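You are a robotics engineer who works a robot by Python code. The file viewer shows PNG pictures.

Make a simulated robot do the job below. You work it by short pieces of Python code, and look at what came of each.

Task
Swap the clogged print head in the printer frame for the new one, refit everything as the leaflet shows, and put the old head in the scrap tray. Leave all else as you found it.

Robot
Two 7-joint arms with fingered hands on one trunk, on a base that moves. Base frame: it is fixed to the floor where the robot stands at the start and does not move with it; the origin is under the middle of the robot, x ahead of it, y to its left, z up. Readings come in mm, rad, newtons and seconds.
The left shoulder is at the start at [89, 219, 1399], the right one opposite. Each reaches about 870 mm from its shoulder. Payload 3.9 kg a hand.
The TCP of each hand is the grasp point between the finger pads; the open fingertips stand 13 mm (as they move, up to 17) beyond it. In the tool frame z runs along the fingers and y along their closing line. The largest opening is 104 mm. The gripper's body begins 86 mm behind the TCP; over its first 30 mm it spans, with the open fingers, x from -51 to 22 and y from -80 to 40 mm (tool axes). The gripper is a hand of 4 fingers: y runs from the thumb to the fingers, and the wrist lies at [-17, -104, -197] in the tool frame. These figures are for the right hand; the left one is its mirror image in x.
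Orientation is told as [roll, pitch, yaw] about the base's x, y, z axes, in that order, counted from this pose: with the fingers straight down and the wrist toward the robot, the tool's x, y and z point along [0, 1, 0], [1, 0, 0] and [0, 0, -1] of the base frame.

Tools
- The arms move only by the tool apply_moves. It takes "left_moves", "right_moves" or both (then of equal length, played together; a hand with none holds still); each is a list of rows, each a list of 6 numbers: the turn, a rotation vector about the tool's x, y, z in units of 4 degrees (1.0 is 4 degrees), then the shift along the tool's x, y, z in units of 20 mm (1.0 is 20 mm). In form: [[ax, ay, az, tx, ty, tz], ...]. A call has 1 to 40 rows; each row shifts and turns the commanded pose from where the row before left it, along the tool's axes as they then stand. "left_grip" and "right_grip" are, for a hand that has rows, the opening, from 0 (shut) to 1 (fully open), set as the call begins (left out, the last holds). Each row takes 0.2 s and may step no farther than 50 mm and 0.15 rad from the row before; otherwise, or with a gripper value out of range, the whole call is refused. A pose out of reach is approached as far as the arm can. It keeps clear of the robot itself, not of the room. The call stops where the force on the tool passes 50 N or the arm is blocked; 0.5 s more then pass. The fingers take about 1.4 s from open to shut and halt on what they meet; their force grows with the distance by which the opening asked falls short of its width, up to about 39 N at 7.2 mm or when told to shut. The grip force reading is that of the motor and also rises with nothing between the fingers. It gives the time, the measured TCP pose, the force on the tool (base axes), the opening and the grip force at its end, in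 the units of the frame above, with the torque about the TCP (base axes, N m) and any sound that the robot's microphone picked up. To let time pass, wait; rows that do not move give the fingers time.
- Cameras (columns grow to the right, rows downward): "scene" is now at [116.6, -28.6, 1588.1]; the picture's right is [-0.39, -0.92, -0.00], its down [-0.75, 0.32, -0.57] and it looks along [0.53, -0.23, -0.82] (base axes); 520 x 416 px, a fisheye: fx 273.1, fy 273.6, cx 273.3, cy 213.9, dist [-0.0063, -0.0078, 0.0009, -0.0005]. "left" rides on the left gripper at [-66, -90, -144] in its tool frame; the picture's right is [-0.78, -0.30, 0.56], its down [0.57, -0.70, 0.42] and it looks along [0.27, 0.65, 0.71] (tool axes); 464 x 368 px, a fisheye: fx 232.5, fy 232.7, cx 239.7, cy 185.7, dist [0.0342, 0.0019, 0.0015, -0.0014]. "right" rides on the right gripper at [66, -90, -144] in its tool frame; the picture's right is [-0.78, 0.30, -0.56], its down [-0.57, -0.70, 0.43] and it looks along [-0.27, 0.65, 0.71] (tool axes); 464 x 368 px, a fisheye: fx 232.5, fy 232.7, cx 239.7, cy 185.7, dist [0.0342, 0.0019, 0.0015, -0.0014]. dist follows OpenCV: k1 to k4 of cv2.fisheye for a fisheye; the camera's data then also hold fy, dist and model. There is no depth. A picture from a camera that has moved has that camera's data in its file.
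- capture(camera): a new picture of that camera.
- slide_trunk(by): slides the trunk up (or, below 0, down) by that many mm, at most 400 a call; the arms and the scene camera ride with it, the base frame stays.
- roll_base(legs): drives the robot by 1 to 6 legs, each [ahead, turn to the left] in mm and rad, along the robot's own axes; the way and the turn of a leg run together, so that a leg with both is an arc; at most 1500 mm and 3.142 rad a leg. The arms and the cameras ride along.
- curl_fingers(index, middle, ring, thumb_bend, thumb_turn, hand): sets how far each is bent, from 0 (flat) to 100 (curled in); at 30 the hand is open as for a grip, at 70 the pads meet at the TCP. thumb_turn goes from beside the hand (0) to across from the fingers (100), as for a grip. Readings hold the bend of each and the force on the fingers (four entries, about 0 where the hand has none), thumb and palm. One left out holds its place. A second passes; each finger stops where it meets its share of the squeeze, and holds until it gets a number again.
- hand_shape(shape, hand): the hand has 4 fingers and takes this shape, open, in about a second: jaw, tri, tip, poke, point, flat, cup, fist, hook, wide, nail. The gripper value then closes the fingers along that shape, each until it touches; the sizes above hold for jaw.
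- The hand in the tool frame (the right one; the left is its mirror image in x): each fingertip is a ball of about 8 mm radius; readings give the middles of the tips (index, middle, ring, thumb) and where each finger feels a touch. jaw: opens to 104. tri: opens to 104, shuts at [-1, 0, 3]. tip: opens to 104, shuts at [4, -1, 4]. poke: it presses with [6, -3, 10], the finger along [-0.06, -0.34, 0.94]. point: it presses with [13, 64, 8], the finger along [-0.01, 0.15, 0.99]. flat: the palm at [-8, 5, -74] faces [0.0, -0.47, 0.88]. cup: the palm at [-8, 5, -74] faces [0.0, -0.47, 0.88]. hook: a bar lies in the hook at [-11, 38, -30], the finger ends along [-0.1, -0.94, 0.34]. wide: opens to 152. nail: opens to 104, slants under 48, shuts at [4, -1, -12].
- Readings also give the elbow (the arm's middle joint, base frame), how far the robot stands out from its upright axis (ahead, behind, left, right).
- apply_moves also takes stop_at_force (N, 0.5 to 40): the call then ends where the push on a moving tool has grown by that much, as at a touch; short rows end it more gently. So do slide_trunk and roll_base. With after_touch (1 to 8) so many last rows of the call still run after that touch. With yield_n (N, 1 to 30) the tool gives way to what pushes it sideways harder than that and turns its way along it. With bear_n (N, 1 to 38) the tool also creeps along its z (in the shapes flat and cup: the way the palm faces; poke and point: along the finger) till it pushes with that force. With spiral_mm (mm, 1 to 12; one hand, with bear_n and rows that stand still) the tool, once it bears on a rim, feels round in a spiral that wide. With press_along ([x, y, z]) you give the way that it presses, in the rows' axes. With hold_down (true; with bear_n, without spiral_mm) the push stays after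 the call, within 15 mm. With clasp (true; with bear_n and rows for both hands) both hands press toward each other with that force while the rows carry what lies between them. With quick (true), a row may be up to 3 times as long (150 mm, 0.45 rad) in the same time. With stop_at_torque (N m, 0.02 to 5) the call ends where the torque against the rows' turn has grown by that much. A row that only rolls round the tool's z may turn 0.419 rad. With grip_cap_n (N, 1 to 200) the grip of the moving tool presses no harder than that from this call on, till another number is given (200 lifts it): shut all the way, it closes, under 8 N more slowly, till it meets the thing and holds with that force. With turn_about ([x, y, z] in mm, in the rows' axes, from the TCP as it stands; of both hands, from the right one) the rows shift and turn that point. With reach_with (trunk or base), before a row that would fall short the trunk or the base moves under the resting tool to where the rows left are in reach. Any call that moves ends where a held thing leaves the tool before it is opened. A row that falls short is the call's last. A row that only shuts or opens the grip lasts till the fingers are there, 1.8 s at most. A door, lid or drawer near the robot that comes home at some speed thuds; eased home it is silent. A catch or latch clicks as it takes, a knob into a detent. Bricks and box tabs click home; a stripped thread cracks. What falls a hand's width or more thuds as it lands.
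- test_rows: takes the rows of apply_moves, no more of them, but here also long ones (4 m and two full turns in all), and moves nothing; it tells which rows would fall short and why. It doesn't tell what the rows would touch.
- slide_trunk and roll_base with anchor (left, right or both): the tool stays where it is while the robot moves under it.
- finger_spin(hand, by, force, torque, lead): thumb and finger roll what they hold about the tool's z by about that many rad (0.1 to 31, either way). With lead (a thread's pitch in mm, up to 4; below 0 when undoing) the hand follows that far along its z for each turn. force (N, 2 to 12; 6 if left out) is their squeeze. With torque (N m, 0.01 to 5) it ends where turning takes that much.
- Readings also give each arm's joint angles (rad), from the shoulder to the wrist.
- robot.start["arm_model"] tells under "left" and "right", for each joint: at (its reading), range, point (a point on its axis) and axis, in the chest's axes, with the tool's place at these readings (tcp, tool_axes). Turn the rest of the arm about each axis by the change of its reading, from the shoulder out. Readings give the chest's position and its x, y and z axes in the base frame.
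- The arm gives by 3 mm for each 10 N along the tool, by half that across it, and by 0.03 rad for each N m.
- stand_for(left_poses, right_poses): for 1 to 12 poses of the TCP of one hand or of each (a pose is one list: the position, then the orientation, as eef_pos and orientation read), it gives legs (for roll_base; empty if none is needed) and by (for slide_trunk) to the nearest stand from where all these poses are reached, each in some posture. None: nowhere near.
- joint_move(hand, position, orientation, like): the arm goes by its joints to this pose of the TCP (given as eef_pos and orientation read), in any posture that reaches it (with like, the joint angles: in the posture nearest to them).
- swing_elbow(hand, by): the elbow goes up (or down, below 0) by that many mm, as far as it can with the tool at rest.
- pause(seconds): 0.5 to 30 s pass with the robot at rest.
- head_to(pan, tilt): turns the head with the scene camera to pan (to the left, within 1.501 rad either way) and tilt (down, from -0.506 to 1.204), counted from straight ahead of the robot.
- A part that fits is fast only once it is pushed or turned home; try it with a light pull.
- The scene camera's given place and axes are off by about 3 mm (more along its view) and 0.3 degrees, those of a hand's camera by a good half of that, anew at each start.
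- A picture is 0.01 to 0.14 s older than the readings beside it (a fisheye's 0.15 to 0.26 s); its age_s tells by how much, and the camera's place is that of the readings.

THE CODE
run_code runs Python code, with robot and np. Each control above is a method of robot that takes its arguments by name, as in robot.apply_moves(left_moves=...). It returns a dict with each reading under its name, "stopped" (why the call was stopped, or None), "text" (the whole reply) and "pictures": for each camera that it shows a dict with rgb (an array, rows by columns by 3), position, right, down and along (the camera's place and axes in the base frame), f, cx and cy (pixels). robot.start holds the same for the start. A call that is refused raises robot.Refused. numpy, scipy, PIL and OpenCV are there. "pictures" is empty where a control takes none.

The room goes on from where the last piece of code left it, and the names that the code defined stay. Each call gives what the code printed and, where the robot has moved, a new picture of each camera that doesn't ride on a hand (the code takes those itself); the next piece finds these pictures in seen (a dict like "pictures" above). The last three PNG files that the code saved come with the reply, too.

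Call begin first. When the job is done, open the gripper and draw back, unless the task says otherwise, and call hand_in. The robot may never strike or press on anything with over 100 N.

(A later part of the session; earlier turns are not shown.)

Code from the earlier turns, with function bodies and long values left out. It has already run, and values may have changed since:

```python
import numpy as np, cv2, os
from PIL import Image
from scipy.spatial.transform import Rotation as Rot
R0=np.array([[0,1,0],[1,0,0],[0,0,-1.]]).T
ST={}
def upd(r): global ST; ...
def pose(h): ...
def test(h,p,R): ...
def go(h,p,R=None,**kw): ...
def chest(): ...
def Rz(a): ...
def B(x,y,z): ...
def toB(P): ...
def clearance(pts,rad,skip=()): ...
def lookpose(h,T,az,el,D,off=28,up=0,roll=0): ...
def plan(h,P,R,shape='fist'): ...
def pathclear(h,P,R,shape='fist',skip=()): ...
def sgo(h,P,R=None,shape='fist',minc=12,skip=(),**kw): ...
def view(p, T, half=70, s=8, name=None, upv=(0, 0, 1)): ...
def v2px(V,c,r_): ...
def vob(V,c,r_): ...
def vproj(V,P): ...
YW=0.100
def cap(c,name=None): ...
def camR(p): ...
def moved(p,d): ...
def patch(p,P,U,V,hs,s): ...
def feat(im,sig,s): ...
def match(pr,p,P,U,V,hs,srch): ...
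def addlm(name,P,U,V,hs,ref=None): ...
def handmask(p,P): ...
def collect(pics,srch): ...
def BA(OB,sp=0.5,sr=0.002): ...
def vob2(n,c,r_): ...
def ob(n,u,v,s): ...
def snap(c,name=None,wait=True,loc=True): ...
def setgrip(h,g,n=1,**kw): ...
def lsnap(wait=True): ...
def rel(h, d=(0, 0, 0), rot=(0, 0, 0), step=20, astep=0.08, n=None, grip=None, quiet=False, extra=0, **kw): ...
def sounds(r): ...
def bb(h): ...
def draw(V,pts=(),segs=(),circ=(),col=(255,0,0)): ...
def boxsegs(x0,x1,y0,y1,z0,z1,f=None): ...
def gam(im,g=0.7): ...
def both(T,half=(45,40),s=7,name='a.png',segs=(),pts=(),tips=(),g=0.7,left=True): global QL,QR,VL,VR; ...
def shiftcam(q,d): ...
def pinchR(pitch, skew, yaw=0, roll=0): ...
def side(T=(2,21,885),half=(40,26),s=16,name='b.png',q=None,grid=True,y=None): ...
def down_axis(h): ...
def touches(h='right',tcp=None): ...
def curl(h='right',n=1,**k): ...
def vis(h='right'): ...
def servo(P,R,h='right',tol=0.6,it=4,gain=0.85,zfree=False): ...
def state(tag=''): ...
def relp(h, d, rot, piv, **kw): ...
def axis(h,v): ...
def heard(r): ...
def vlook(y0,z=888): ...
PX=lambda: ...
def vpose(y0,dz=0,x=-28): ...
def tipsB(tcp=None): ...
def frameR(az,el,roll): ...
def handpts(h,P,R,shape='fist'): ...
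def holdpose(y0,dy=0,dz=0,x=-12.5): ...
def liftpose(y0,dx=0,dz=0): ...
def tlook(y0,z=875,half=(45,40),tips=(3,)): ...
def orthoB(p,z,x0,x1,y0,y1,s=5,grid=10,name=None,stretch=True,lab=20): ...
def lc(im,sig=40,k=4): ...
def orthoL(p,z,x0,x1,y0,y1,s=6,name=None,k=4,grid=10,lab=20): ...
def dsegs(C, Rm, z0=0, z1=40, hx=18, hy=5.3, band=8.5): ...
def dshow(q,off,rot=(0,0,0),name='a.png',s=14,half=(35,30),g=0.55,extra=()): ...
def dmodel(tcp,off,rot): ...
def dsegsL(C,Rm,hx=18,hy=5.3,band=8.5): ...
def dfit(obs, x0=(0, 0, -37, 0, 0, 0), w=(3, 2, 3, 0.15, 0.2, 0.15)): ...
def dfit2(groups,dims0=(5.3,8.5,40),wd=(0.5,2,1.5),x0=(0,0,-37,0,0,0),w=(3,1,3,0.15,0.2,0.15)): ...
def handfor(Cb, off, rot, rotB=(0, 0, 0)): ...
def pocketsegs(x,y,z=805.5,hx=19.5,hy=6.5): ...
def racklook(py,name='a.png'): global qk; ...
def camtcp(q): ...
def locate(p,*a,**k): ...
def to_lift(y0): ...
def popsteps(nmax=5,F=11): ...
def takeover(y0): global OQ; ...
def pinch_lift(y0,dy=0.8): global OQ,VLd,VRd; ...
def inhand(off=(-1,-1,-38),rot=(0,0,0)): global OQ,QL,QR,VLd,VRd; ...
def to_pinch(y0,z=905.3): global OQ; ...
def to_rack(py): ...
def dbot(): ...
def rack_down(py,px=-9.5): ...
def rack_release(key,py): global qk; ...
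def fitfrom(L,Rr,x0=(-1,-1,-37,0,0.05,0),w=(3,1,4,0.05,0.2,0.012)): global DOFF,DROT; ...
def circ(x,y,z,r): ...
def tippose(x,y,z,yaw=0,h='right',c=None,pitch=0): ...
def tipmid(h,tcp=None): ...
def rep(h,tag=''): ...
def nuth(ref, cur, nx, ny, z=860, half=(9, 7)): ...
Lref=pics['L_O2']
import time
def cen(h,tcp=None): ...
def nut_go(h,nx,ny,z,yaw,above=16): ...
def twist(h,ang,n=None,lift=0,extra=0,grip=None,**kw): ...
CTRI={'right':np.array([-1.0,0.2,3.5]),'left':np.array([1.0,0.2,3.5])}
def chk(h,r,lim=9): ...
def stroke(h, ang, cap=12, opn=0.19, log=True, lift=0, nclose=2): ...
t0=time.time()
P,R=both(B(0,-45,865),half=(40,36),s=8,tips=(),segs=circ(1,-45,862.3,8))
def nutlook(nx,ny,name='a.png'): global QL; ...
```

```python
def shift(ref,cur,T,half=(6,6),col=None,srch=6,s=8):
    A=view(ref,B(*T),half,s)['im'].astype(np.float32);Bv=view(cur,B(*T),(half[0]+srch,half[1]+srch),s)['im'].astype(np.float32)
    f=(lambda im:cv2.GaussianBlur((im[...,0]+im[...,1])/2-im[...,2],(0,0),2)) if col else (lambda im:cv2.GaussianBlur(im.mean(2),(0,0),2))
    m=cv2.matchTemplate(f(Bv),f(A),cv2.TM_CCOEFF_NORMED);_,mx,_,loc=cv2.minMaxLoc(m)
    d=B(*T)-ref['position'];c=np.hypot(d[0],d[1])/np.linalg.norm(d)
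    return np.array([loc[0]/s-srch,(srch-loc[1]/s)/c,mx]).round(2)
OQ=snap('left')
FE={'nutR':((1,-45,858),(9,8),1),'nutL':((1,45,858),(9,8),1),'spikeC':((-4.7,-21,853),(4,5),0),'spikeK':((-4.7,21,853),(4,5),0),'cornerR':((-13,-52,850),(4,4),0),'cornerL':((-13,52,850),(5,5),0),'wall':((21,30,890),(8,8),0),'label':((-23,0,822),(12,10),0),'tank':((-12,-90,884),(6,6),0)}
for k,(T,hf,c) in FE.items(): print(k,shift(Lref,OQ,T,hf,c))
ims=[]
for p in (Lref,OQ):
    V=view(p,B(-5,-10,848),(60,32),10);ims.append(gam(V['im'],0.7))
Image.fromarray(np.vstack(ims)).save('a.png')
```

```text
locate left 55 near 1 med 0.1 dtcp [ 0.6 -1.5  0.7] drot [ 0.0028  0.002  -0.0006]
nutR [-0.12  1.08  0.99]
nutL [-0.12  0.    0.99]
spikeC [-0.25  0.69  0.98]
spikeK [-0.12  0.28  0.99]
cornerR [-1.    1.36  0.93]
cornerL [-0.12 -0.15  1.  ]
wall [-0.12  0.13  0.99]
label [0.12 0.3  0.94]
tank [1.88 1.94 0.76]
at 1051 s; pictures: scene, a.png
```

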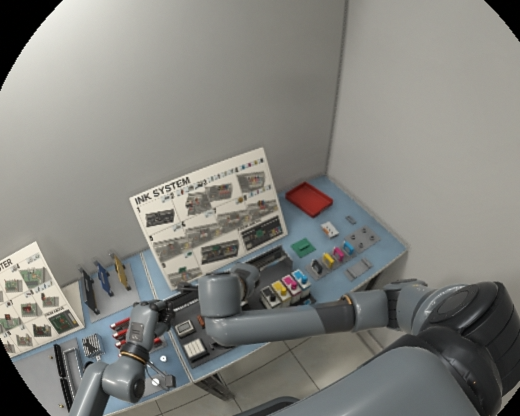

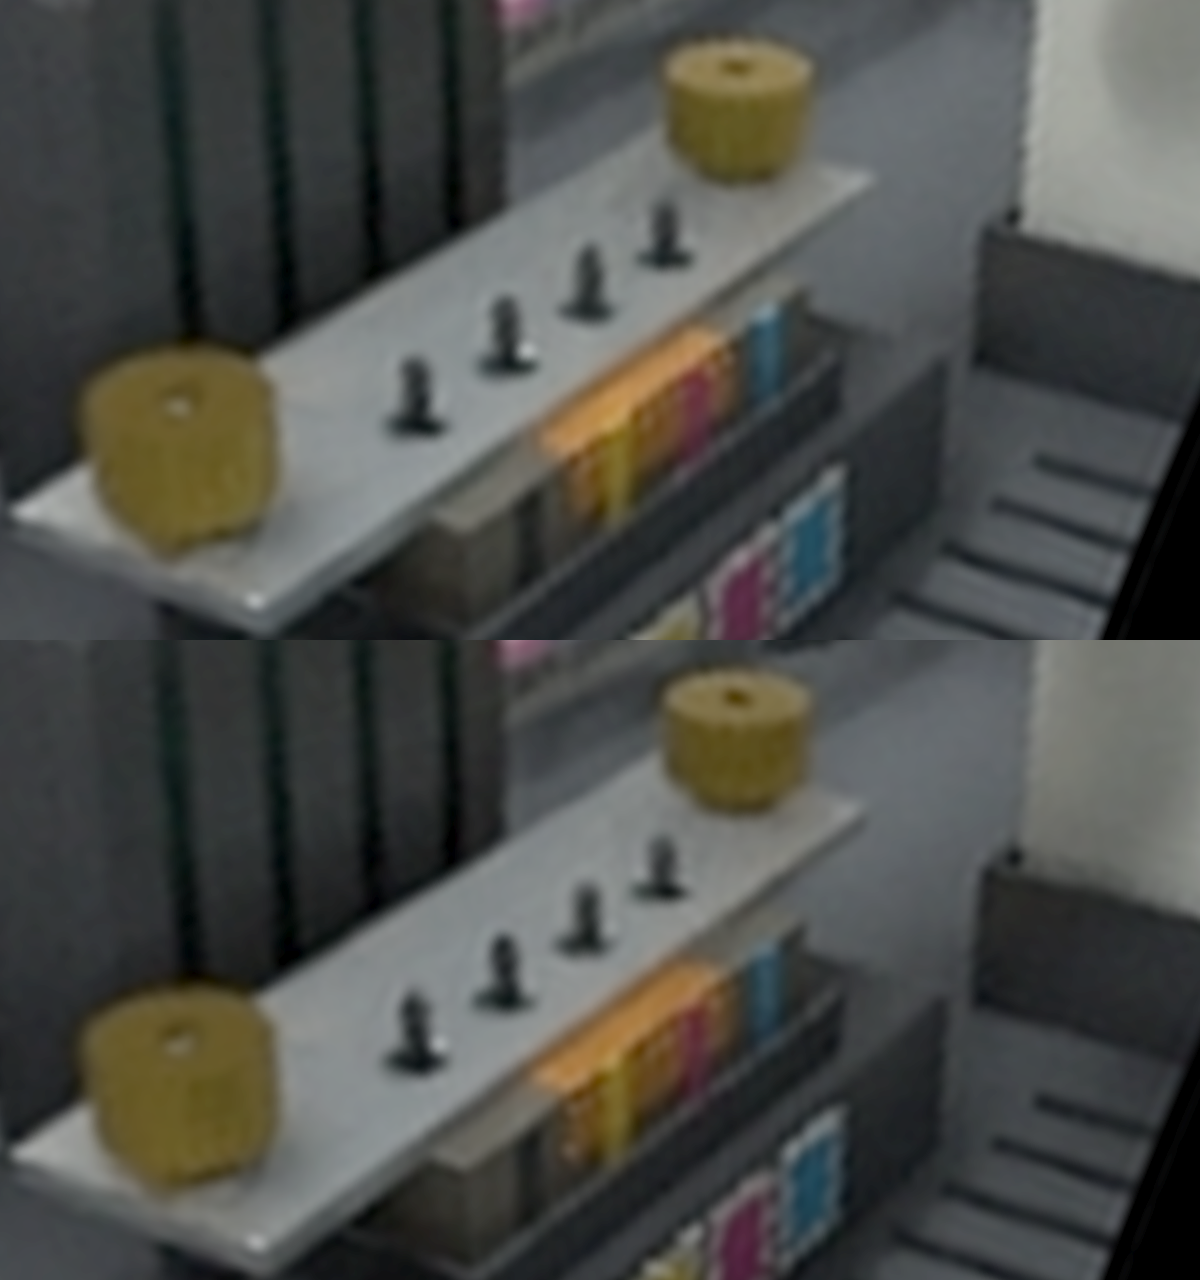

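```python
def feats(keys=('nutR','nutL','spikeC','spikeK','cornerR','cornerL','wall')):
    global OQ
    OQ=snap('left')
    print({k:shift(Lref,OQ,*FE[k])[1:].tolist() for k in keys})
m=nut_go('right',1,-45,860.5,-0.9,above=14)
for i in range(9): stroke('right',0.7,cap=20,nclose=2)
r=rel('right',(0,0,28),n=3,quiet=True,grip=0.22)
feats()
ims=[]
for p in (Lref,OQ):
    V=view(p,B(-5,-10,850),(60,32),10);ims.append(gam(V['im'],0.7))
Image.fromarray(np.vstack(ims)).save('a.png')
```

```text
centre [  1.5 -44.1 860.8] None
8/7/12 B [  1.8 -42.7 863.6] yaw -0.19 F [0.9 1.  0.8] Tz -0.08 gap 6.6 ff [10.3, 8.2, 0.1, 0.0, 13.6] [] 
7/6/10 B [  1.6 -43.1 862.8] yaw -0.19 F [ 1.2 -0.3  0. ] Tz -0.03 gap 8.3 ff [8.3, 6.8, 0.1, 0.0, 11.0] [] 
10/9/21 B [ -1.3 -44.  862.9] yaw -0.2 F [-2.2  0.2  1.7] Tz -0.05 gap 5.0 ff [11.1, 10.9, 0.1, 0.0, 20.0] [] 
5/4/8 B [  1.8 -43.2 862.4] yaw -0.2 F [-0.1 -1.   0.7] Tz -0.06 gap 5.1 ff [11.2, 11.7, 0.0, 0.0, 18.6] [] 
5/6/11 B [ -0.2 -44.3 863.2] yaw -0.2 F [-3.   0.1  0. ] Tz 0.0 gap 8.6 ff [9.7, 9.6, 0.0, 0.0, 18.5] [] 
13/10/22 B [  0.8 -43.4 863.4] yaw -0.2 F [-3.7 -0.1  2.8] Tz -0.07 gap 2.5 ff [15.0, 10.0, 0.0, 0.0, 22.2] [] 
10/5/12 B [  1.6 -43.8 861.3] yaw -0.2 F [-2.1  0.6  0.1] Tz -0.05 gap 6.2 ff [12.0, 8.2, 0.1, 0.1, 17.5] [] 
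9/8/20 B [  1.4 -42.5 862. ] yaw -0.2 F [-4.1  0.   1. ] Tz -0.05 gap 7.7 ff [12.5, 8.3, 0.0, 0.0, 19.2] [] 
11/6/17 B [  1.5 -46.1 862.9] yaw -0.2 F [-1.8 -5.3  1.2] Tz -0.05 gap 4.4 ff [12.7, 6.4, 0.1, 0.0, 15.8] [] 
locate left 55 near 1 med 0.09 dtcp [ 0.6 -1.5  0.7] drot [ 0.0028  0.0019 -0.0005]
{'nutR': [1.75, 0.99], 'nutL': [0.0, 0.99], 'spikeC': [0.55, 0.95], 'spikeK': [0.14, 0.98], 'cornerR': [1.23, 0.95], 'cornerL': [-0.3, 0.99], 'wall': [0.13, 0.99]}
at 1110 s; pictures: scene, a.png
```

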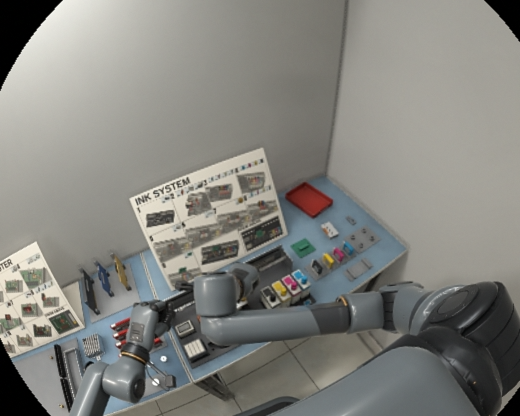

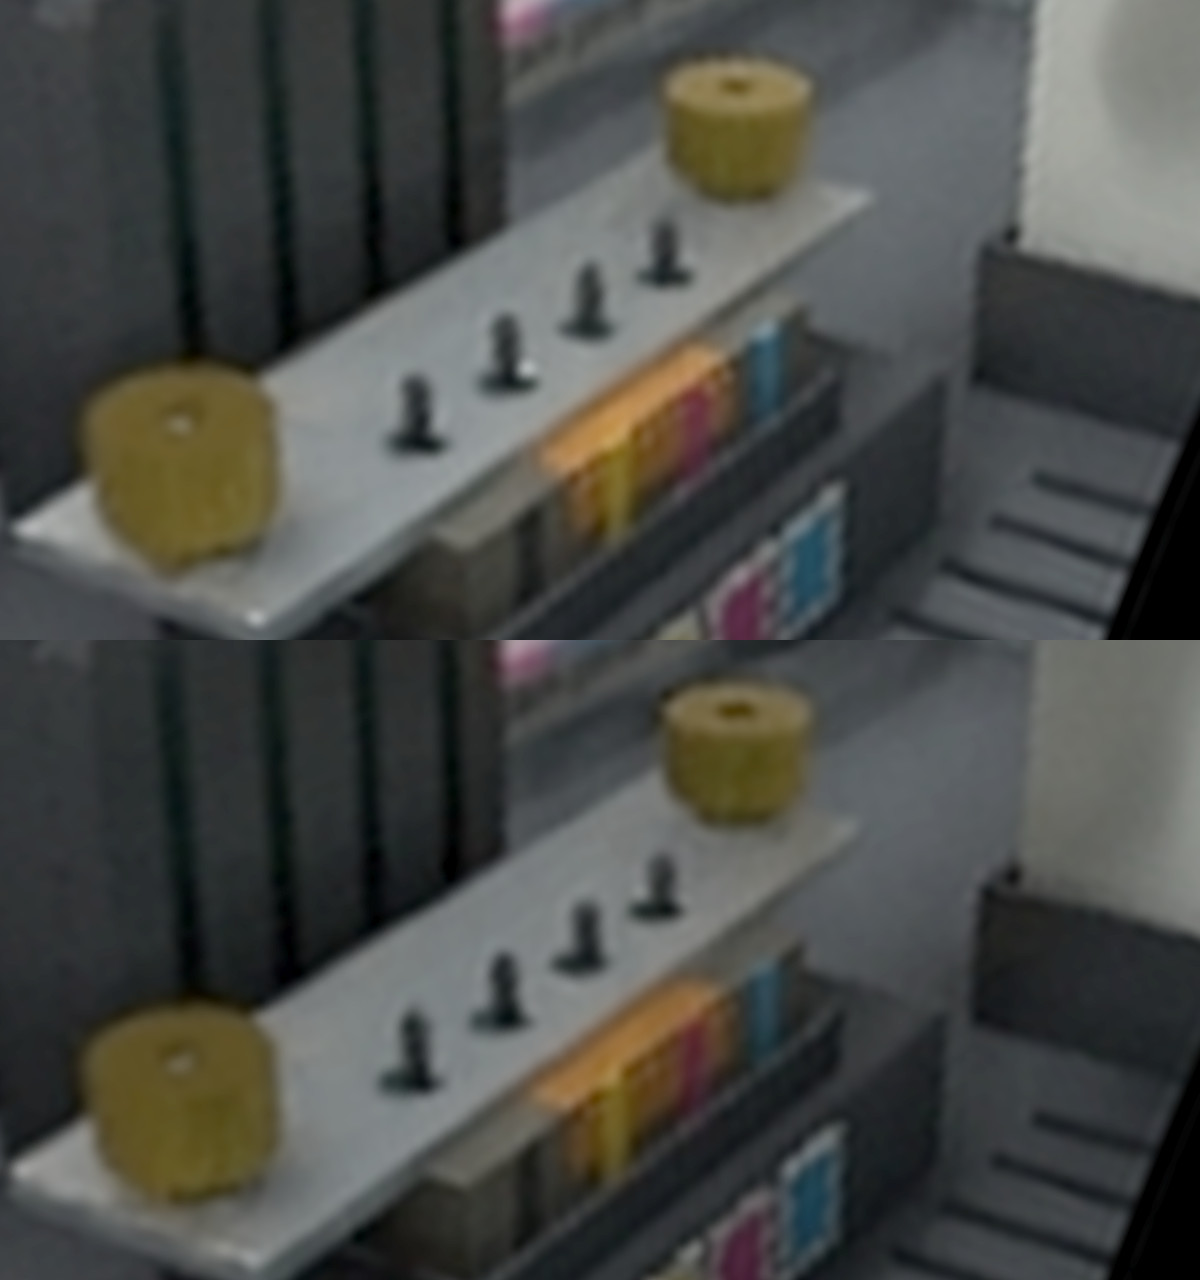

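```python
def meanT(h,n=6):
    T=[]
    for i in range(n): upd(robot.pause(seconds=0.5));T.append(ST[h+'_wrist_torque'][2])
    return round(float(np.mean(T)),3)
twist('right',0.3);print('free ccw',meanT('right'));twist('right',-0.3);print('free cw',meanT('right'))
m=nut_go('right',1,-45,861,-0.7,above=14)
setgrip('right',0.0,n=4,grip_cap_n=16)
twist('right',-0.2);print('cw',meanT('right'));rep('right')
twist('right',0.35);print('ccw',meanT('right'));rep('right')
twist('right',0.35);print('ccw',meanT('right'));rep('right')
setgrip('right',0.22,n=1)
r=rel('right',(0,0,45),n=3,quiet=True)
```

```text
free ccw 0.003
free cw 0.005
centre [  1.8 -44.7 860.5] None
cw 0.035
 B [  3.1 -42.9 863.9] yaw -0.89 F [1.1 2.7 0.6] Tz 0.05 gap 4.6 ff [8.9, 8.2, 0.0, 0.0, 16.5] [] 
ccw -0.01
 B [  2.6 -42.6 864.3] yaw -0.55 F [0.6 0.6 0.7] Tz -0.01 gap 1.9 ff [7.9, 11.3, 0.0, 0.0, 16.9] [] 
ccw -0.043
 B [  1.8 -42.3 863.2] yaw -0.2 F [-1.6 -0.6  0.2] Tz -0.07 gap 2.4 ff [10.1, 10.6, 0.1, 0.0, 16.4] []
at 1139 s; pictures: scene
```

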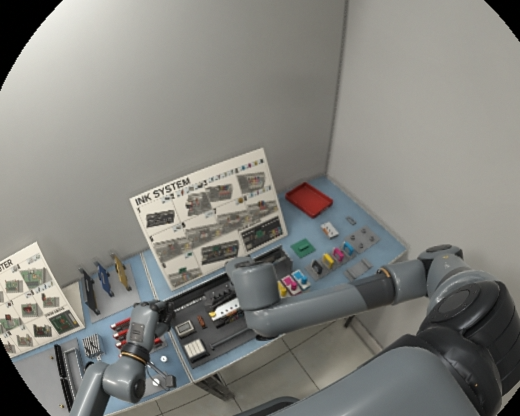

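```python
r=rel('right',(0,0,30),n=2,quiet=True)
r=upd(robot.hand_shape(shape='point',hand='right'))
print(ST['right_fingertips'])
TP={'right':np.array(ST['right_fingertips'][0])}
def pointpose(h,x,y,z,yaw=0,pitch=-0.5):
    R=Rz(YW+yaw)@Rot.from_rotvec([0,pitch,0]).as_matrix()@R0
    return B(x,y,z)-R@TP[h],R
P,R=pointpose('right',1-5.5,-45,885,0.0)
print([toB(P+R@np.array(t)).round(1).tolist() for t in ST['right_fingertips']])
hp,hr=handpts('right',P,R,'point');print(np.c_[toB(hp).round(),hr])
```

```text
[[12.7, 66.1, -1.0], [-10.8, -8.4, -50.8], [-29.3, -9.7, -57.1], [21.0, 32.8, -26.9]]
[[-4.5, -45.0, 885.0], [-93.8, -68.5, 893.0], [-97.9, -87.0, 897.9], [-46.1, -36.7, 891.8]]
[[ -49.  -50.  897.   10.]
 [ -49.  -69.  897.   10.]
 [ -49.  -88.  897.   10.]
 [ -77.  -50.  881.    9.]
 [ -77.  -69.  881.    9.]
 [ -77.  -88.  881.    9.]
 [ -95.  -69.  897.    9.]
 [ -95.  -88.  897.    9.]
 [ -70.  -50.  939.   12.]
 [ -70.  -69.  939.   12.]
 [ -70.  -93.  939.   12.]
 [-108.  -46.  884.   16.]
 [ -75.  -38.  877.   12.]
 [ -57.  -38.  877.    9.]
 [-141.  -53.  923.   22.]
 [-110.  -68.  940.   38.]
 [-146.  -73.  954.   35.]
 [-187.  -75.  955.   45.]
 [-248.  -75.  975.   55.]
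 [-210.    8.  936.   26.]
 [ -40.  -46.  916.    9.]]
at 1142 s; pictures: scene
```

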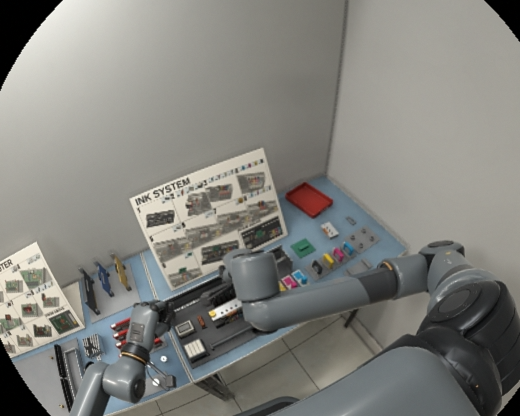

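```python
P,R=pointpose('right',1-5.5,-45,925,-0.45);plan('right',P,R,'point');r=go('right',P,R,step=15,astep=0.1,quiet=True)
P,R=pointpose('right',1-5.5,-45,880,-0.45);r=go('right',P,R,step=8,stop_at_force=3,quiet=True)
def tipB(h,tcp=None):
    P,R=tcp or vis(h);return toB(P+R@np.array(ST[h+'_fingertips'][0]))
m=tipB('right');print(m.round(1))
r=rel('right',(0.8*(-4.5-m[0]),0.8*(-45-m[1]),-12),n=8,stop_at_force=2)
r=rel('right',(0,0,0),n=1,extra=4,bear_n=5,press_along=axis('right',(0,0,-1)))
OQ=snap('left')
P,R=both(B(0,-45,868),half=(40,36),s=8,tips=(0,),segs=circ(1,-45,864,8));print(touches('right',(P,R)))
```

```text
[ 486. -101.  892.] [ 0.   -0.5  -0.35] ('carr', 21) ik 0.0 [-0.36  0.4  -0.95  1.97 -1.22 -1.23  1.56] mg 0.54 4 elb [  77. -308. 1032.]
[ -7.3 -45.1 878.7]
right B [-61.8 -31.7 837.7] ori [ 0.    -0.504 -0.451] F [ 0.4 -0.1  2.1] T [-0.02 -0.09  0.  ] gap 95.9 gf 0.0 ff [2.0, 0.0, 0.0, 0.1, 0.0, 0.0] stop: stopped in row 8 (right hand): the force on the tool changed by as much as was asked; the commanded pose now lies on the row's line, as far along as the tool got
   >> right joints allow a turn about the tool's z of: [1.745, -2.618]
   >> stopped in row 8 (right hand): the force on the tool changed by as much as was asked; the commanded pose now lies on the row's line, as far along as the tool got
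right B [-61.2 -30.8 836.2] ori [ 0.002 -0.508 -0.45 ] F [-0.1  0.   4. ] T [-0.06 -0.27  0.02] gap 0.0 gf 0.1 ff [4.4, 0.1, 0.0, 0.0, 0.1, 0.0] stop: None
   >> right joints allow a turn about the tool's z of: [1.745, -2.618]
locate left 56 near 1 med 0.1 dtcp [-1.1 -1.7 -0.6] drot [ 0.0027  0.0018 -0.    ]
locate right 49 near 2 med 0.2 dtcp [-0.8  0.  -0.1] drot [ 0.0002 -0.0017 -0.0032]
vis tcp B [-61.61 -32.2  837.42] ori [ 0.0007 -0.5074 -0.4553]
tips B [[-7.5, -44.5, 869.1]]
[[-6.6, -45.5, 863.9], None, None, None]
at 1150 s; pictures: scene, a.png
```

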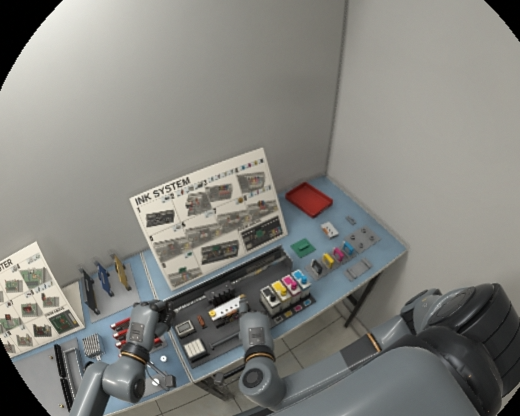

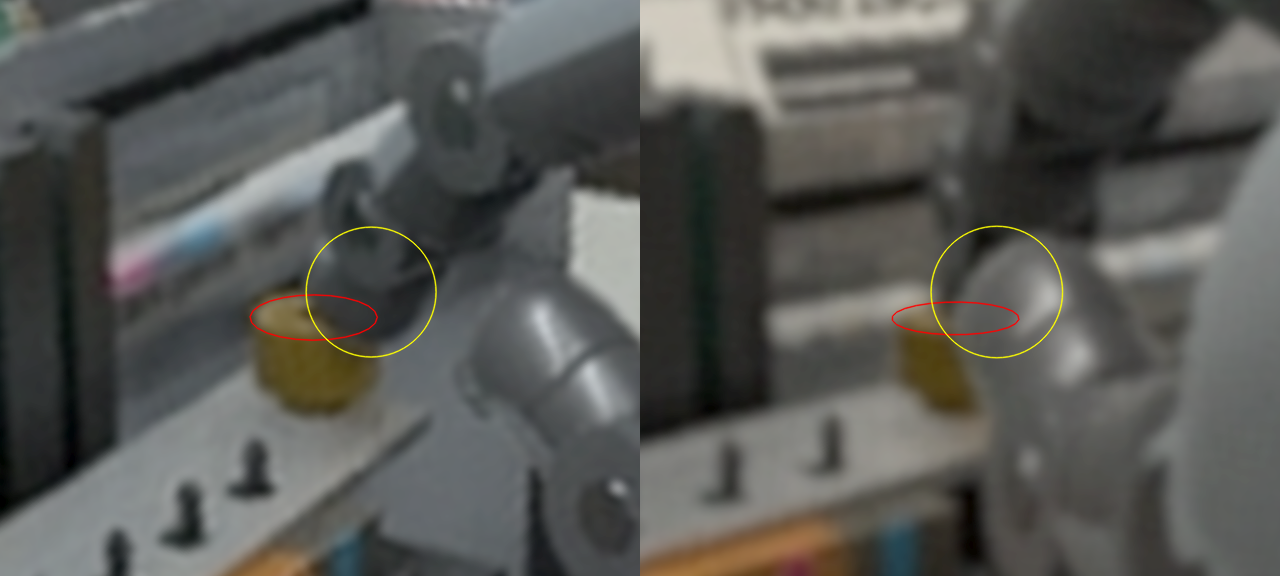

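```python
def crank(h,a0,turns,rad=6.0,F=7,npt=16,sgn=1):
    n=int(round(turns*npt));an=a0+sgn*np.arange(n+1)*2*np.pi/npt
    pts=np.c_[rad*np.cos(an),rad*np.sin(an),np.zeros(n+1)]
    Rt=pose(h)[1].T@Rz(YW);d=np.diff(pts,axis=0)@Rt.T/20
    rows=[[0,0,0]+[float(v) for v in x] for x in d]
    r=upd(robot.apply_moves(**{h+'_moves':rows},bear_n=F,press_along=axis(h,(0,0,-1))))
    rep(h,'crank');print('   touch',touches(h)[0]);return r
r=rel('right',(2,0,0.5),n=1,extra=4,bear_n=7,press_along=axis('right',(0,0,-1)),quiet=True);rep('right');print(touches()[0])
for k in range(4):
    r=crank('right',np.pi+k*np.pi/2,0.25)
r=crank('right',np.pi,1)
r=rel('right',(0,0,25),n=3,quiet=True)
feats(('nutR','cornerR','wall'))
```

```text
B [-60.  -31.1 836. ] yaw -0.45 F [-1.9 -0.4  6.2] Tz -0.02 gap 0.0 ff [5.9, 0.0, 0.0, 0.0, 0.1] [] 
[-4.2, -43.8, 861.0]
crank B [-53.8 -37.7 836.7] yaw -0.45 F [-2.7  1.7  6.9] Tz 0.04 gap 96.0 ff [7.0, 0.0, 0.1, 0.0, 0.0] [] 
   touch [0.7, -49.8, 862.3]
crank B [-46.3 -33.9 836.7] yaw -0.46 F [-1.1 -2.4  5.1] Tz -0.12 gap 0.0 ff [5.3, 0.0, 0.0, 0.0, 0.0] [] 
   touch [9.0, -46.6, 863.2]
crank B [-52.  -25.8 835.7] yaw -0.45 F [ 0.5 -1.1  6. ] Tz -0.02 gap 0.0 ff [7.0, 0.1, 0.1, 0.0, 0.1] [] 
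   touch [4.1, -38.1, 862.3]
crank B [-57.6 -29.5 836.7] yaw -0.45 F [1.5 2.8 8. ] Tz 0.14 gap 0.0 ff [7.9, 0.1, 0.1, 0.1, 0.1] [] 
   touch [-2.5, -41.4, 862.1]
crank B [-58.9 -30.  836.6] yaw -0.45 F [1.9 2.7 7.3] Tz 0.12 gap 0.0 ff [7.1, 0.1, 0.0, 0.0, 0.0] [] 
   touch [-4.4, -42.3, 862.9]
locate left 57 near 1 med 0.11 dtcp [-1.1 -1.6 -0.5] drot [ 0.0025  0.0017 -0.0002]
{'nutR': [2.16, 1.0], 'cornerR': [1.23, 0.97], 'wall': [0.13, 0.99]}
at 1162 s; pictures: scene
```

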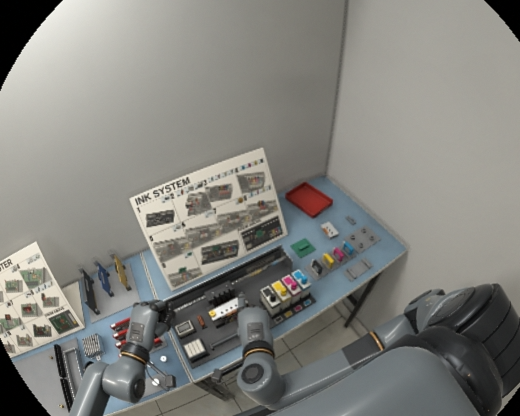

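```python
def crank_start(h,nx,ny,ztop,F,rad=6.0,yaw=-0.45):
    P,R=pointpose(h,nx-rad+1.5,ny,ztop+14,yaw);r=go(h,P,R,step=8,stop_at_force=3,quiet=True)
    m=tipB(h)
    r=rel(h,(0.8*(nx-rad+1.5-m[0]),0.8*(ny-m[1]),-12),n=8,stop_at_force=2,quiet=True)
    r=rel(h,(0,0,0),n=1,extra=6,bear_n=F,press_along=axis(h,(0,0,-1)),quiet=True)
    t=vis(h);rep(h);c=np.array(touches(h,t)[0]);print('touch',c,'tip',tipB(h,t).round(1));return c
c=crank_start('right',1,-45,864.5,13)
```

```text
B [-58.5 -32.5 833. ] yaw -0.46 F [ 0.7 -0.5 13.4] Tz -0.06 gap 0.0 ff [13.7, 0.0, 0.1, 0.0, 0.1] [] 
touch [ -4.3 -45.1 863.1] tip [ -4.1 -44.6 867.3]
at 1168 s; pictures: scene
```

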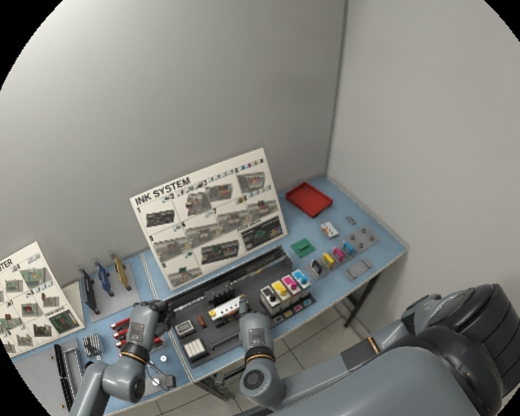

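```python
r=rel('right',(-0.7,0,0),n=1,bear_n=13,press_along=axis('right',(0,0,-1)),quiet=True)
for k in range(4):
    r=crank('right',np.pi+k*np.pi/2,0.25,F=13)
r=crank('right',np.pi,1,F=13)
r=rel('right',(0,0,25),n=3,quiet=True)
feats(('nutR','cornerR','wall'))
```

```text
crank B [-55.5 -34.6 836.9] yaw -0.45 F [-0.7  4.4 15.6] Tz 0.15 gap 95.7 ff [15.9, 0.1, 0.0, 0.0, 0.0] [] 
   touch [-3.1, -46.6, 862.2]
crank B [-50.4 -32.9 836.2] yaw -0.46 F [-4.3 -4.  14.5] Tz -0.25 gap 95.7 ff [15.9, 0.1, 0.0, 0.0, 0.0] [] 
   touch [2.5, -44.7, 861.6]
crank B [-54.3 -25.3 833.7] yaw -0.46 F [ 1.3 -2.6  9.4] Tz -0.11 gap 0.0 ff [9.6, 0.0, 0.0, 0.1, 0.0] [] 
   touch [2.0, -38.4, 863.2]
crank B [-57.9 -30.  834.9] yaw -0.45 F [ 3.5  2.3 12.6] Tz 0.12 gap 0.0 ff [12.7, 0.0, 0.0, 0.0, 0.1] [] 
   touch [-2.3, -42.1, 863.5]
crank B [-59.  -30.1 833.8] yaw -0.45 F [3.3 1.2 9.7] Tz 0.12 gap 0.0 ff [10.6, 0.0, 0.0, 0.0, 0.0] [] 
   touch [-3.6, -42.0, 862.2]
locate left 57 near 1 med 0.1 dtcp [-0.9 -1.7 -0.6] drot [ 0.0026  0.002  -0.0002]
{'nutR': [1.89, 0.99], 'cornerR': [1.23, 0.95], 'wall': [0.13, 0.99]}
at 1179 s; pictures: scene
```

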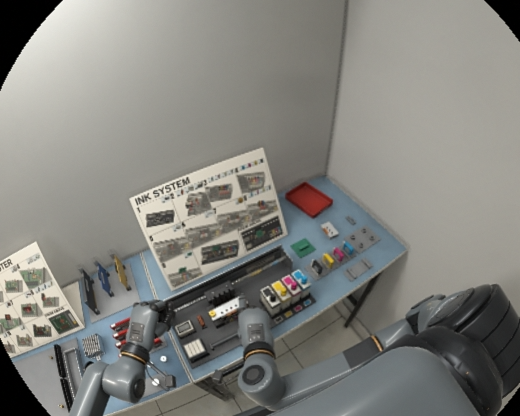

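```python
r=rel('right',(0,0,35),n=2,quiet=True)
P,R=tippose(1,-45,925,-1.0,'right',c=CTRI['right']);r=go('right',P,R,step=15,quiet=True)
r=upd(robot.hand_shape(shape='tri',hand='right'))
setgrip('right',0.22,n=1)
def stroke2(h,ang,cap=18,opn=0.18,lift=0.0,log=True,nclose=2,nrow=4):
    r=setgrip(h,0.0,n=nclose,grip_cap_n=cap);chk(h,r,11)
    f0=ST[h+'_finger forces']
    r=twist(h,ang,n=nrow,lift=lift);chk(h,r,11)
    out=(ST[h+'_wrist_torque'][2],min(f0[0],f0[1]),np.linalg.norm(ST[h+'_force'][:2]),ST[h+'_force'][2])
    r=setgrip(h,opn,n=1);chk(h,r)
    r=twist(h,-ang,n=nrow);chk(h,r)
    return out
def batch(h,n,ang,lift,**kw):
    t0=time.time();o=np.array([stroke2(h,ang,lift=lift,**kw) for i in range(n)])
    print('Tz',o[:,0].round(2).tolist(),'\nminf',o[:,1].round().tolist(),'\nFlat',o[:,2].round().tolist(),'\nFz',o[:,3].round().tolist(),'t',round(time.time()-t0))
m=nut_go('right',1,-45,861.5,-1.02,above=14)
batch('right',8,0.84,0.09,nrow=6)
r=rel('right',(0,0,28),n=3,quiet=True,grip=0.22)
feats(('nutR','cornerR','wall'))
```

```text
centre [  0.4 -45.6 862.1] None
Tz [-0.04, -0.03, 0.0, -0.05, -0.03, -0.06, -0.06, 0.01] 
minf [6.0, 5.0, 8.0, 5.0, 6.0, 6.0, 4.0, 5.0] 
Flat [1.0, 3.0, 2.0, 2.0, 2.0, 3.0, 1.0, 0.0] 
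Fz [1.0, 0.0, -0.0, -1.0, -0.0, -0.0, -0.0, -0.0] t 54
locate left 56 near 1 med 0.1 dtcp [-1.1 -1.7 -0.5] drot [ 0.0027  0.0018 -0.0001]
{'nutR': [2.7, 0.99], 'cornerR': [1.5, 0.86], 'wall': [0.13, 0.99]}
at 1241 s; pictures: scene
```

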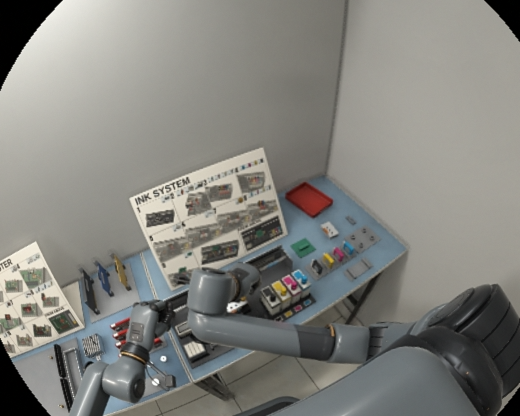

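```python
m=nut_go('right',1,-45,862,-1.02,above=14)
try:
    batch('right',20,0.84,0.09,nrow=4)
except robot.Refused as e:
    print('refused',e);batch('right',20,0.84,0.09,nrow=6)
r=rel('right',(0,0,28),n=3,quiet=True,grip=0.22)
feats(('nutR','cornerR','wall'))
V=view(OQ,B(1,-45,860),(25,20),16);Image.fromarray(gam(V['im'],0.7)).save('a.png')
```

```text
centre [  1.1 -45.7 861.5] None
Tz [0.0, -0.02, -0.06, -0.06, -0.01, -0.09, -0.05, -0.01, -0.05, -0.03, -0.03, -0.04, -0.01, 0.0, -0.01, 0.01, -0.04, -0.02, -0.05, -0.06] 
minf [5.0, 6.0, 4.0, 8.0, 6.0, 7.0, 8.0, 6.0, 6.0, 5.0, 9.0, 6.0, 8.0, 8.0, 6.0, 9.0, 4.0, 3.0, 7.0, 8.0] 
Flat [1.0, 1.0, 2.0, 3.0, 2.0, 1.0, 1.0, 1.0, 2.0, 2.0, 3.0, 3.0, 1.0, 1.0, 1.0, 2.0, 2.0, 1.0, 1.0, 1.0] 
Fz [0.0, -0.0, 0.0, -0.0, 1.0, -0.0, 0.0, 0.0, 1.0, -0.0, 0.0, 0.0, 1.0, 0.0, 1.0, -0.0, 0.0, -1.0, 0.0, -0.0] t 108
locate left 56 near 1 med 0.1 dtcp [-1.2 -1.7 -0.5] drot [ 0.0027  0.0016 -0.0001]
{'nutR': [2.7, 0.99], 'cornerR': [1.36, 0.81], 'wall': [0.13, 0.99]}
at 1356 s; pictures: scene, a.png
```

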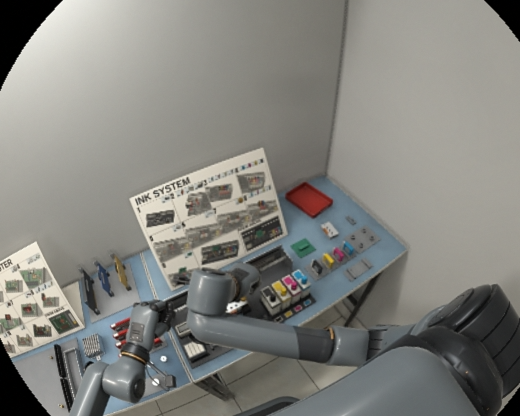

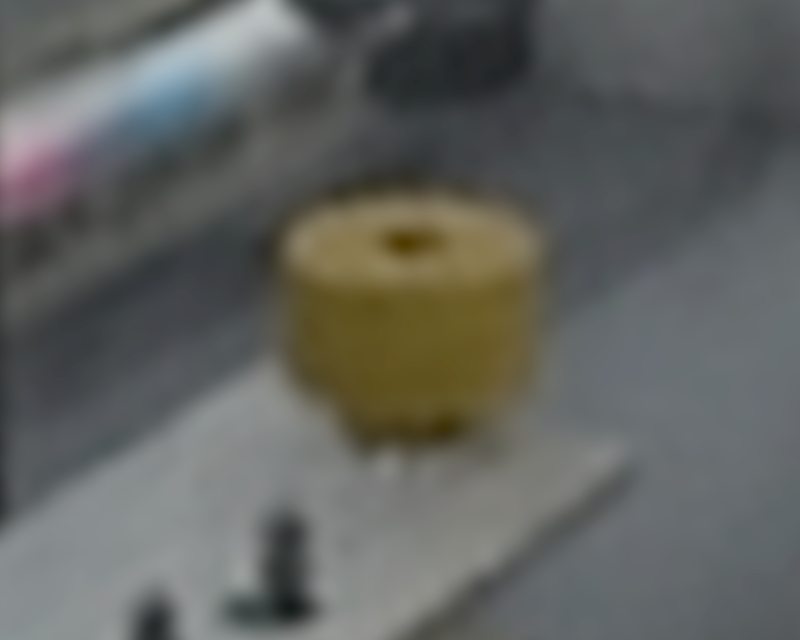

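```python
m=nut_go('right',1,-45,861.5,-0.5,above=14)
setgrip('right',0.0,n=4,grip_cap_n=12);rep('right');print(touches())
NUTR=vis('right');print(cen('right',NUTR))
r=rel('right',(0,0,5),n=5,stop_at_force=4)
r=rel('right',(0,0,8),n=5,stop_at_force=4) if not r['stopped'] else r
rep('right')
OQ=snap('left')
P,R=both(B(0,-45,868),half=(36,32),s=9,tips=(),segs=circ(1,-45,862.3,8))
```

```text
centre [ -0.2 -45.4 861.2] None
 B [  1.  -44.1 863.9] yaw -0.5 F [ 0.1 -0.2  0.5] Tz 0.0 gap 6.6 ff [4.8, 3.5, 0.0, 0.0, 7.9] [] 
[[8.7, -44.9, 859.7], [2.2, -51.9, 860.0], None, [-4.5, -41.3, 860.7]]
[  0.14624519 -45.41595265 860.99209898]
right B [  0.9 -44.3 867.6] ori [-0.001 -0.004 -0.504] F [ 0.6 -0.5 -0.9] T [-0.02  0.    0.  ] gap 6.7 gf 10.0 ff [5.4, 4.0, 0.1, 0.0, 8.6, 0.1] stop: None
   >> right joints allow a turn about the tool's z of: [1.047, -5.061]
right B [  2.1 -44.2 876.3] ori [ 0.001 -0.004 -0.504] F [0.1 0.2 0. ] T [ 0.    0.   -0.02] gap 6.7 gf 9.1 ff [5.3, 4.0, 0.0, 0.1, 8.6, 0.0] stop: None
   >> right joints allow a turn about the tool's z of: [0.873, -5.061]
 B [  2.1 -44.2 876.3] yaw -0.5 F [0.1 0.2 0. ] Tz -0.02 gap 6.7 ff [5.3, 4.0, 0.0, 0.1, 8.6] [] 
locate left 53 near 1 med 0.1 dtcp [-1.1 -1.7 -0.6] drot [0.0029 0.0014 0.0003]
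locate right 43 near 0 med 0.19 dtcp [-1.6 -0.2  1.3] drot [-0.0037  0.0053 -0.0034]
vis tcp B [  0.95 -43.94 876.46] ori [-0.0045 -0.0004 -0.5071]
at 1366 s; pictures: scene, a.png
```

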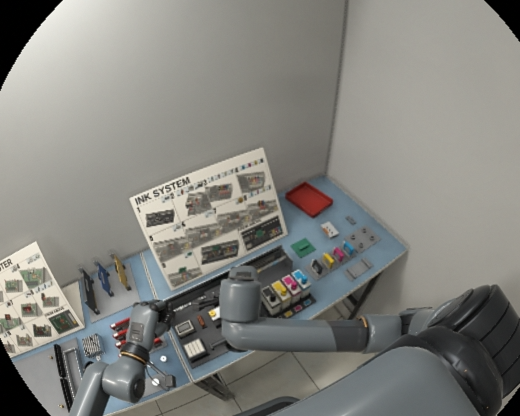

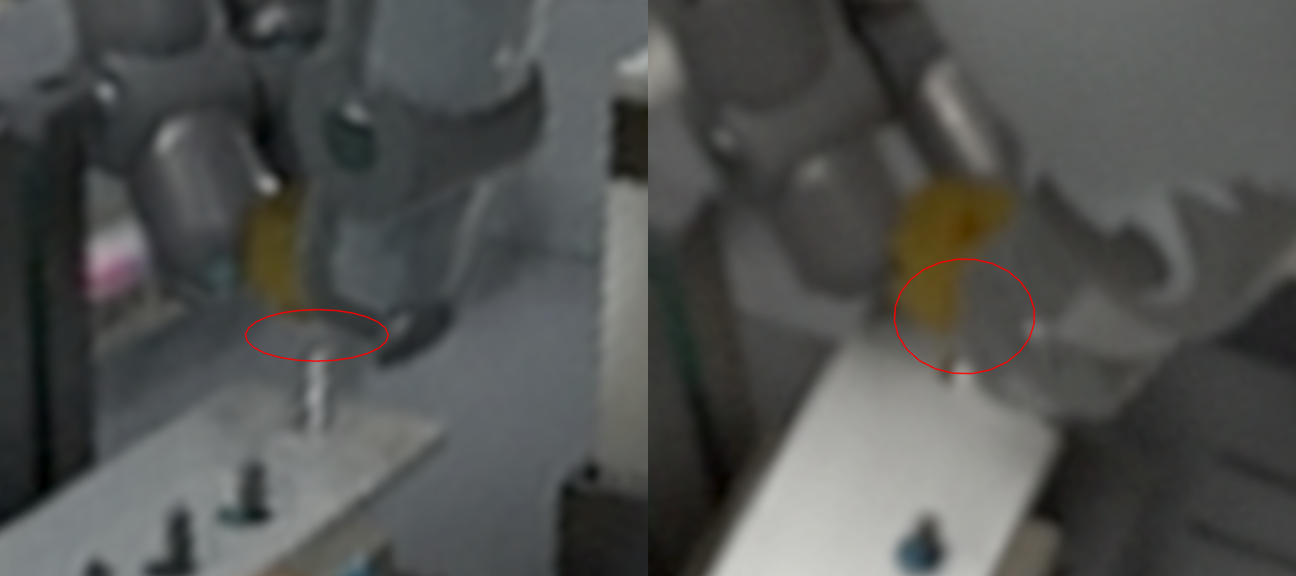

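```python
r=rel('right',(0,0,95),step=15,quiet=True)
P,R=tippose(-80,-300,970,-0.3,'right',c=CTRI['right']);r=go('right',P,R,step=25,quiet=True)
P,R=tippose(-80,-300,850,-0.3,'right',c=CTRI['right']);plan('right',P,R);r=go('right',P,R,step=20,stop_at_force=4,quiet=True)
q=snap('right');Image.fromarray(gam(q['rgb'],0.7)).resize((928,736),Image.LANCZOS).save('a.png');rep('right')
```

```text
[ 494. -369.  854.] [ 0.   0.  -0.2] ('tanks', 48) ik 0.0 [-0.21  1.56 -0.8   2.13 -0.12 -0.64  1.78] mg 0.38 4 elb [ 164. -512. 1270.]
locate right 8 near 2 med 0.21 dtcp [-0.2  0.4  0.9] drot [-0.0011 -0.     -0.0032]
 B [ -79.1 -299.5  852.9] yaw -0.3 F [-0.  -0.3 -0.2] Tz 0.02 gap 6.8 ff [5.1, 4.1, 0.1, 0.0, 7.1] []
at 1376 s; pictures: scene, a.png
```

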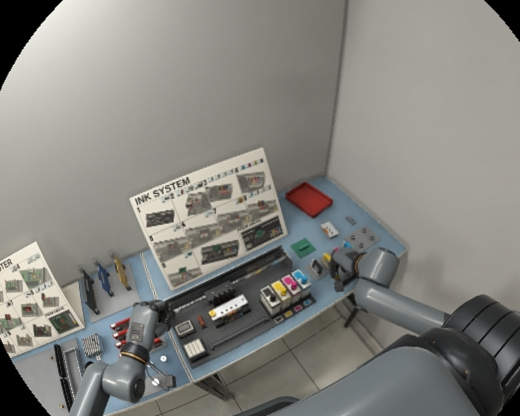

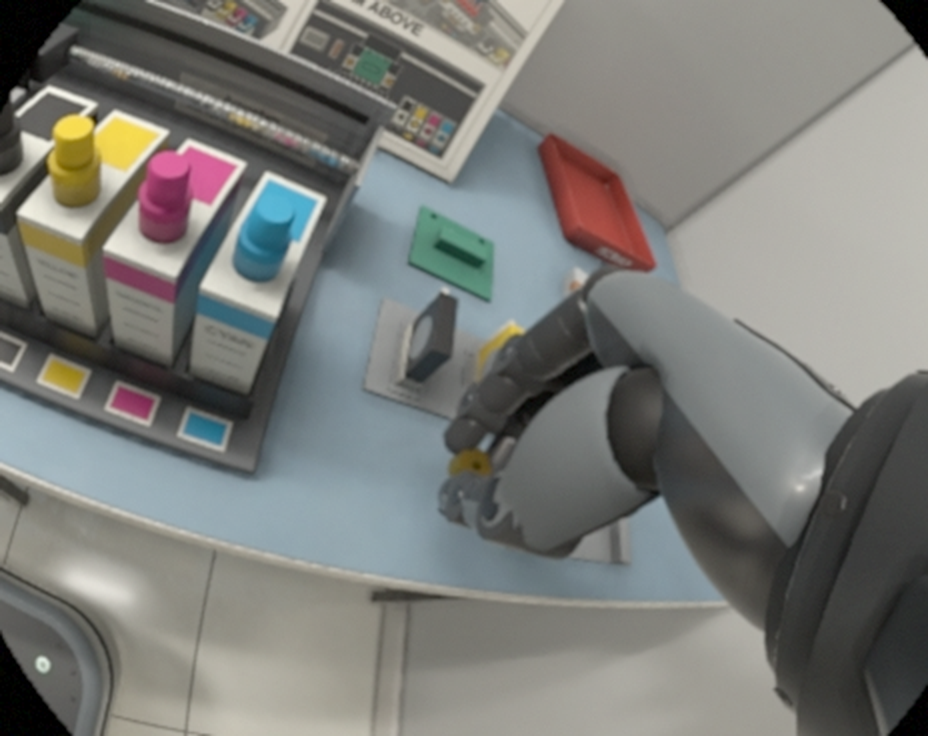

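```python
r=rel('right',(-5,0,-28),n=4,stop_at_force=3,quiet=True)
r=rel('right',(0,0,-16),n=12,stop_at_force=1.5)
r=rel('right',(0,0,0),n=1,extra=4,bear_n=2.5,press_along=axis('right',(0,0,-1)),quiet=True)
rep('right');print(ST['right_touch'],touches(),ST['right_fingertips'])
q=snap('right');V=view(q,pose('right')[0],(30,28),12);Image.fromarray(gam(V['im'],0.6)).save('a.png');print(cen('right',q['tcp']))
```

```text
right B [ -86.3 -300.9  813.5] ori [ 0.001 -0.001 -0.301] F [ 0.1 -0.3 -0.7] T [ 0.05  0.   -0.01] gap 6.9 gf 8.7 ff [5.3, 4.1, 0.0, 0.1, 7.6, 0.1] stop: stopped in row 11 (right hand): the force on the tool changed by as much as was asked; the commanded pose now lies on the row's line, as far along as the tool got
   >> right joints allow a turn about the tool's z of: [2.443, -0.698]
   >> stopped in row 11 (right hand): the force on the tool changed by as much as was asked; the commanded pose now lies on the row's line, as far along as the tool got
 B [ -86.  -301.   813.4] yaw -0.3 F [ 0.5 -0.   2.1] Tz 0.01 gap 6.7 ff [10.2, 6.1, 0.1, 0.0, 11.0] [] 
[[5.6, 8.3, 6.5], [-6.7, 5.5, 3.0], None, [0.1, -5.8, 2.2]] [[-76.4, -298.1, 806.9], [-82.7, -309.0, 810.4], None, [-91.5, -299.2, 811.2]] [[8.5, 11.0, 4.3], [-10.8, 9.3, 3.0], [-30.0, -3.9, -64.4], [0.3, -12.5, 2.2]]
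locate right 3 near 1 med 0.06 dtcp [-2.5  0.4  0.3] drot [ 0.0002 -0.0015 -0.0028]
[ -85.65358875 -300.77253177  809.45291739]
at 1382 s; pictures: scene, a.png
```

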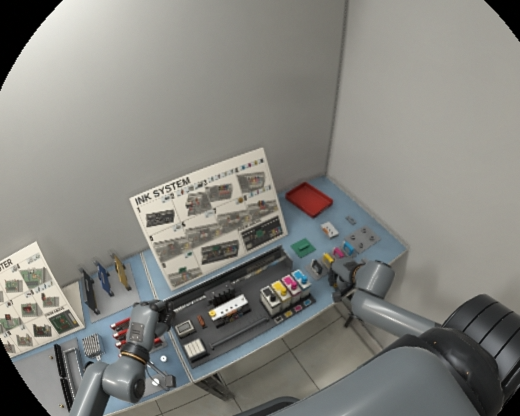

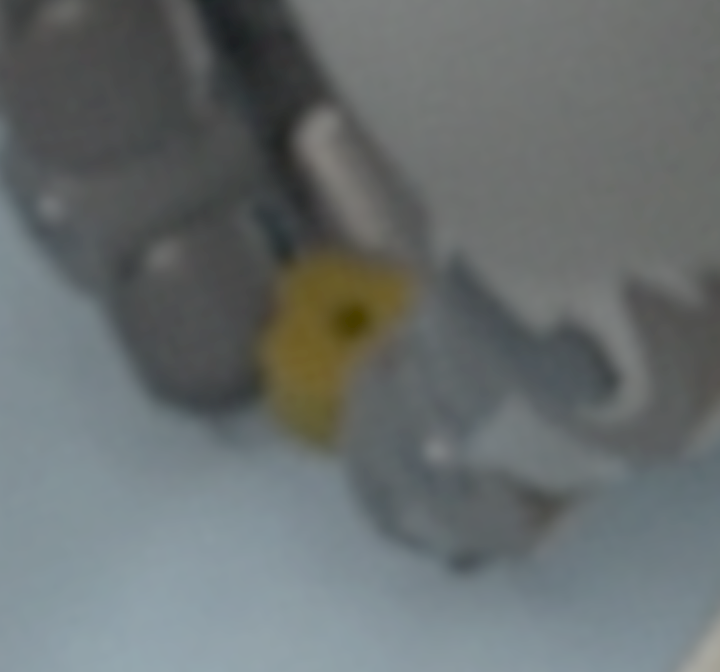

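```python
r=rel('right',(0,0,0.5),n=1,quiet=True)
NUTSPOT=(pose('right')[0].copy(),pose('right')[1].copy())
setgrip('right',0.22,n=2);rep('right')
r=rel('right',(0,0,20),n=4,quiet=True)
q=snap('right','nut_bench');V=view(q,B(-86,-301,812),(30,28),12);V['im']=gam(V['im'],0.6);draw(V,segs=circ(-86,-301,812.5,8));Image.fromarray(V['im']).save('a.png')
r=rel('right',(0,0,140),step=25,quiet=True)
```

```text
B [ -84.8 -300.5  811.4] yaw -0.3 F [ 0.5  0.6 -0.8] Tz -0.01 gap 24.0 ff [0.1, 0.6, 0.0, 0.0, 0.7] [] 
locate right 5 near 2 med 0.14 dtcp [-1.3 -1.   0.6] drot [-0.0007 -0.0003 -0.0045]
at 1388 s; pictures: scene, a.png
```

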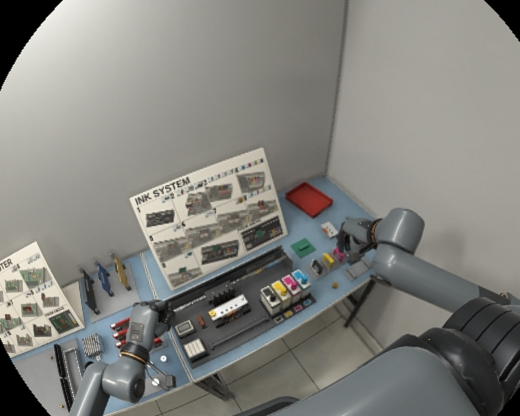

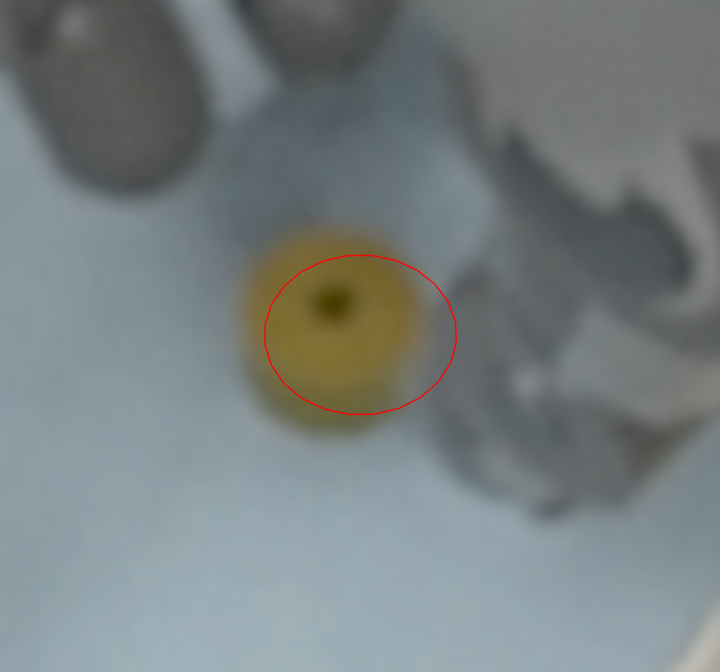

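```python
cp,cR=chest()
for yaw in (0.17,0.6,1.02):
    P,R=tippose(1,44.5,860,yaw,'left',c=CTRI['left']);plan('left',P,R)
P,R=tippose(0,90,965,0.0,'left',c=CTRI['left']);print(test('left',P,R)[:200]);print(pathclear('left',P,R))
```

```text
[541. -20. 864.] [0.   0.   0.27] ('carr', -12) ik 0.0 [ 1.62  0.33 -1.98  1.7  -2.25  1.21 -0.84] mg 0.58 3 elb [ 482.  197. 1312.]
[541. -20. 864.] [0.  0.  0.7] ('carr', -12) ik 0.0 [ 1.61  0.22 -1.97  1.52 -2.    1.36 -0.63] mg 0.6 3 elb [ 478.  169. 1299.]
[541. -20. 864.] [0.   0.   1.12] ('carr', -12) ik 18.0 [-0.8  -0.4  -0.33  1.86 -2.86  0.2  -3.  ] mg 0.0 2 elb [  22.   86. 1081.]
left hand would fall short: row 3, 4, 5, 6, 7 (row 3: joint 5, 7 at its end (1 is at the shoulder); short by 10.0 mm and 0.122 rad; another posture of the arm reaches the last pose; with reach_with th
('back', 64)
at 1388 s; pictures: scene
```

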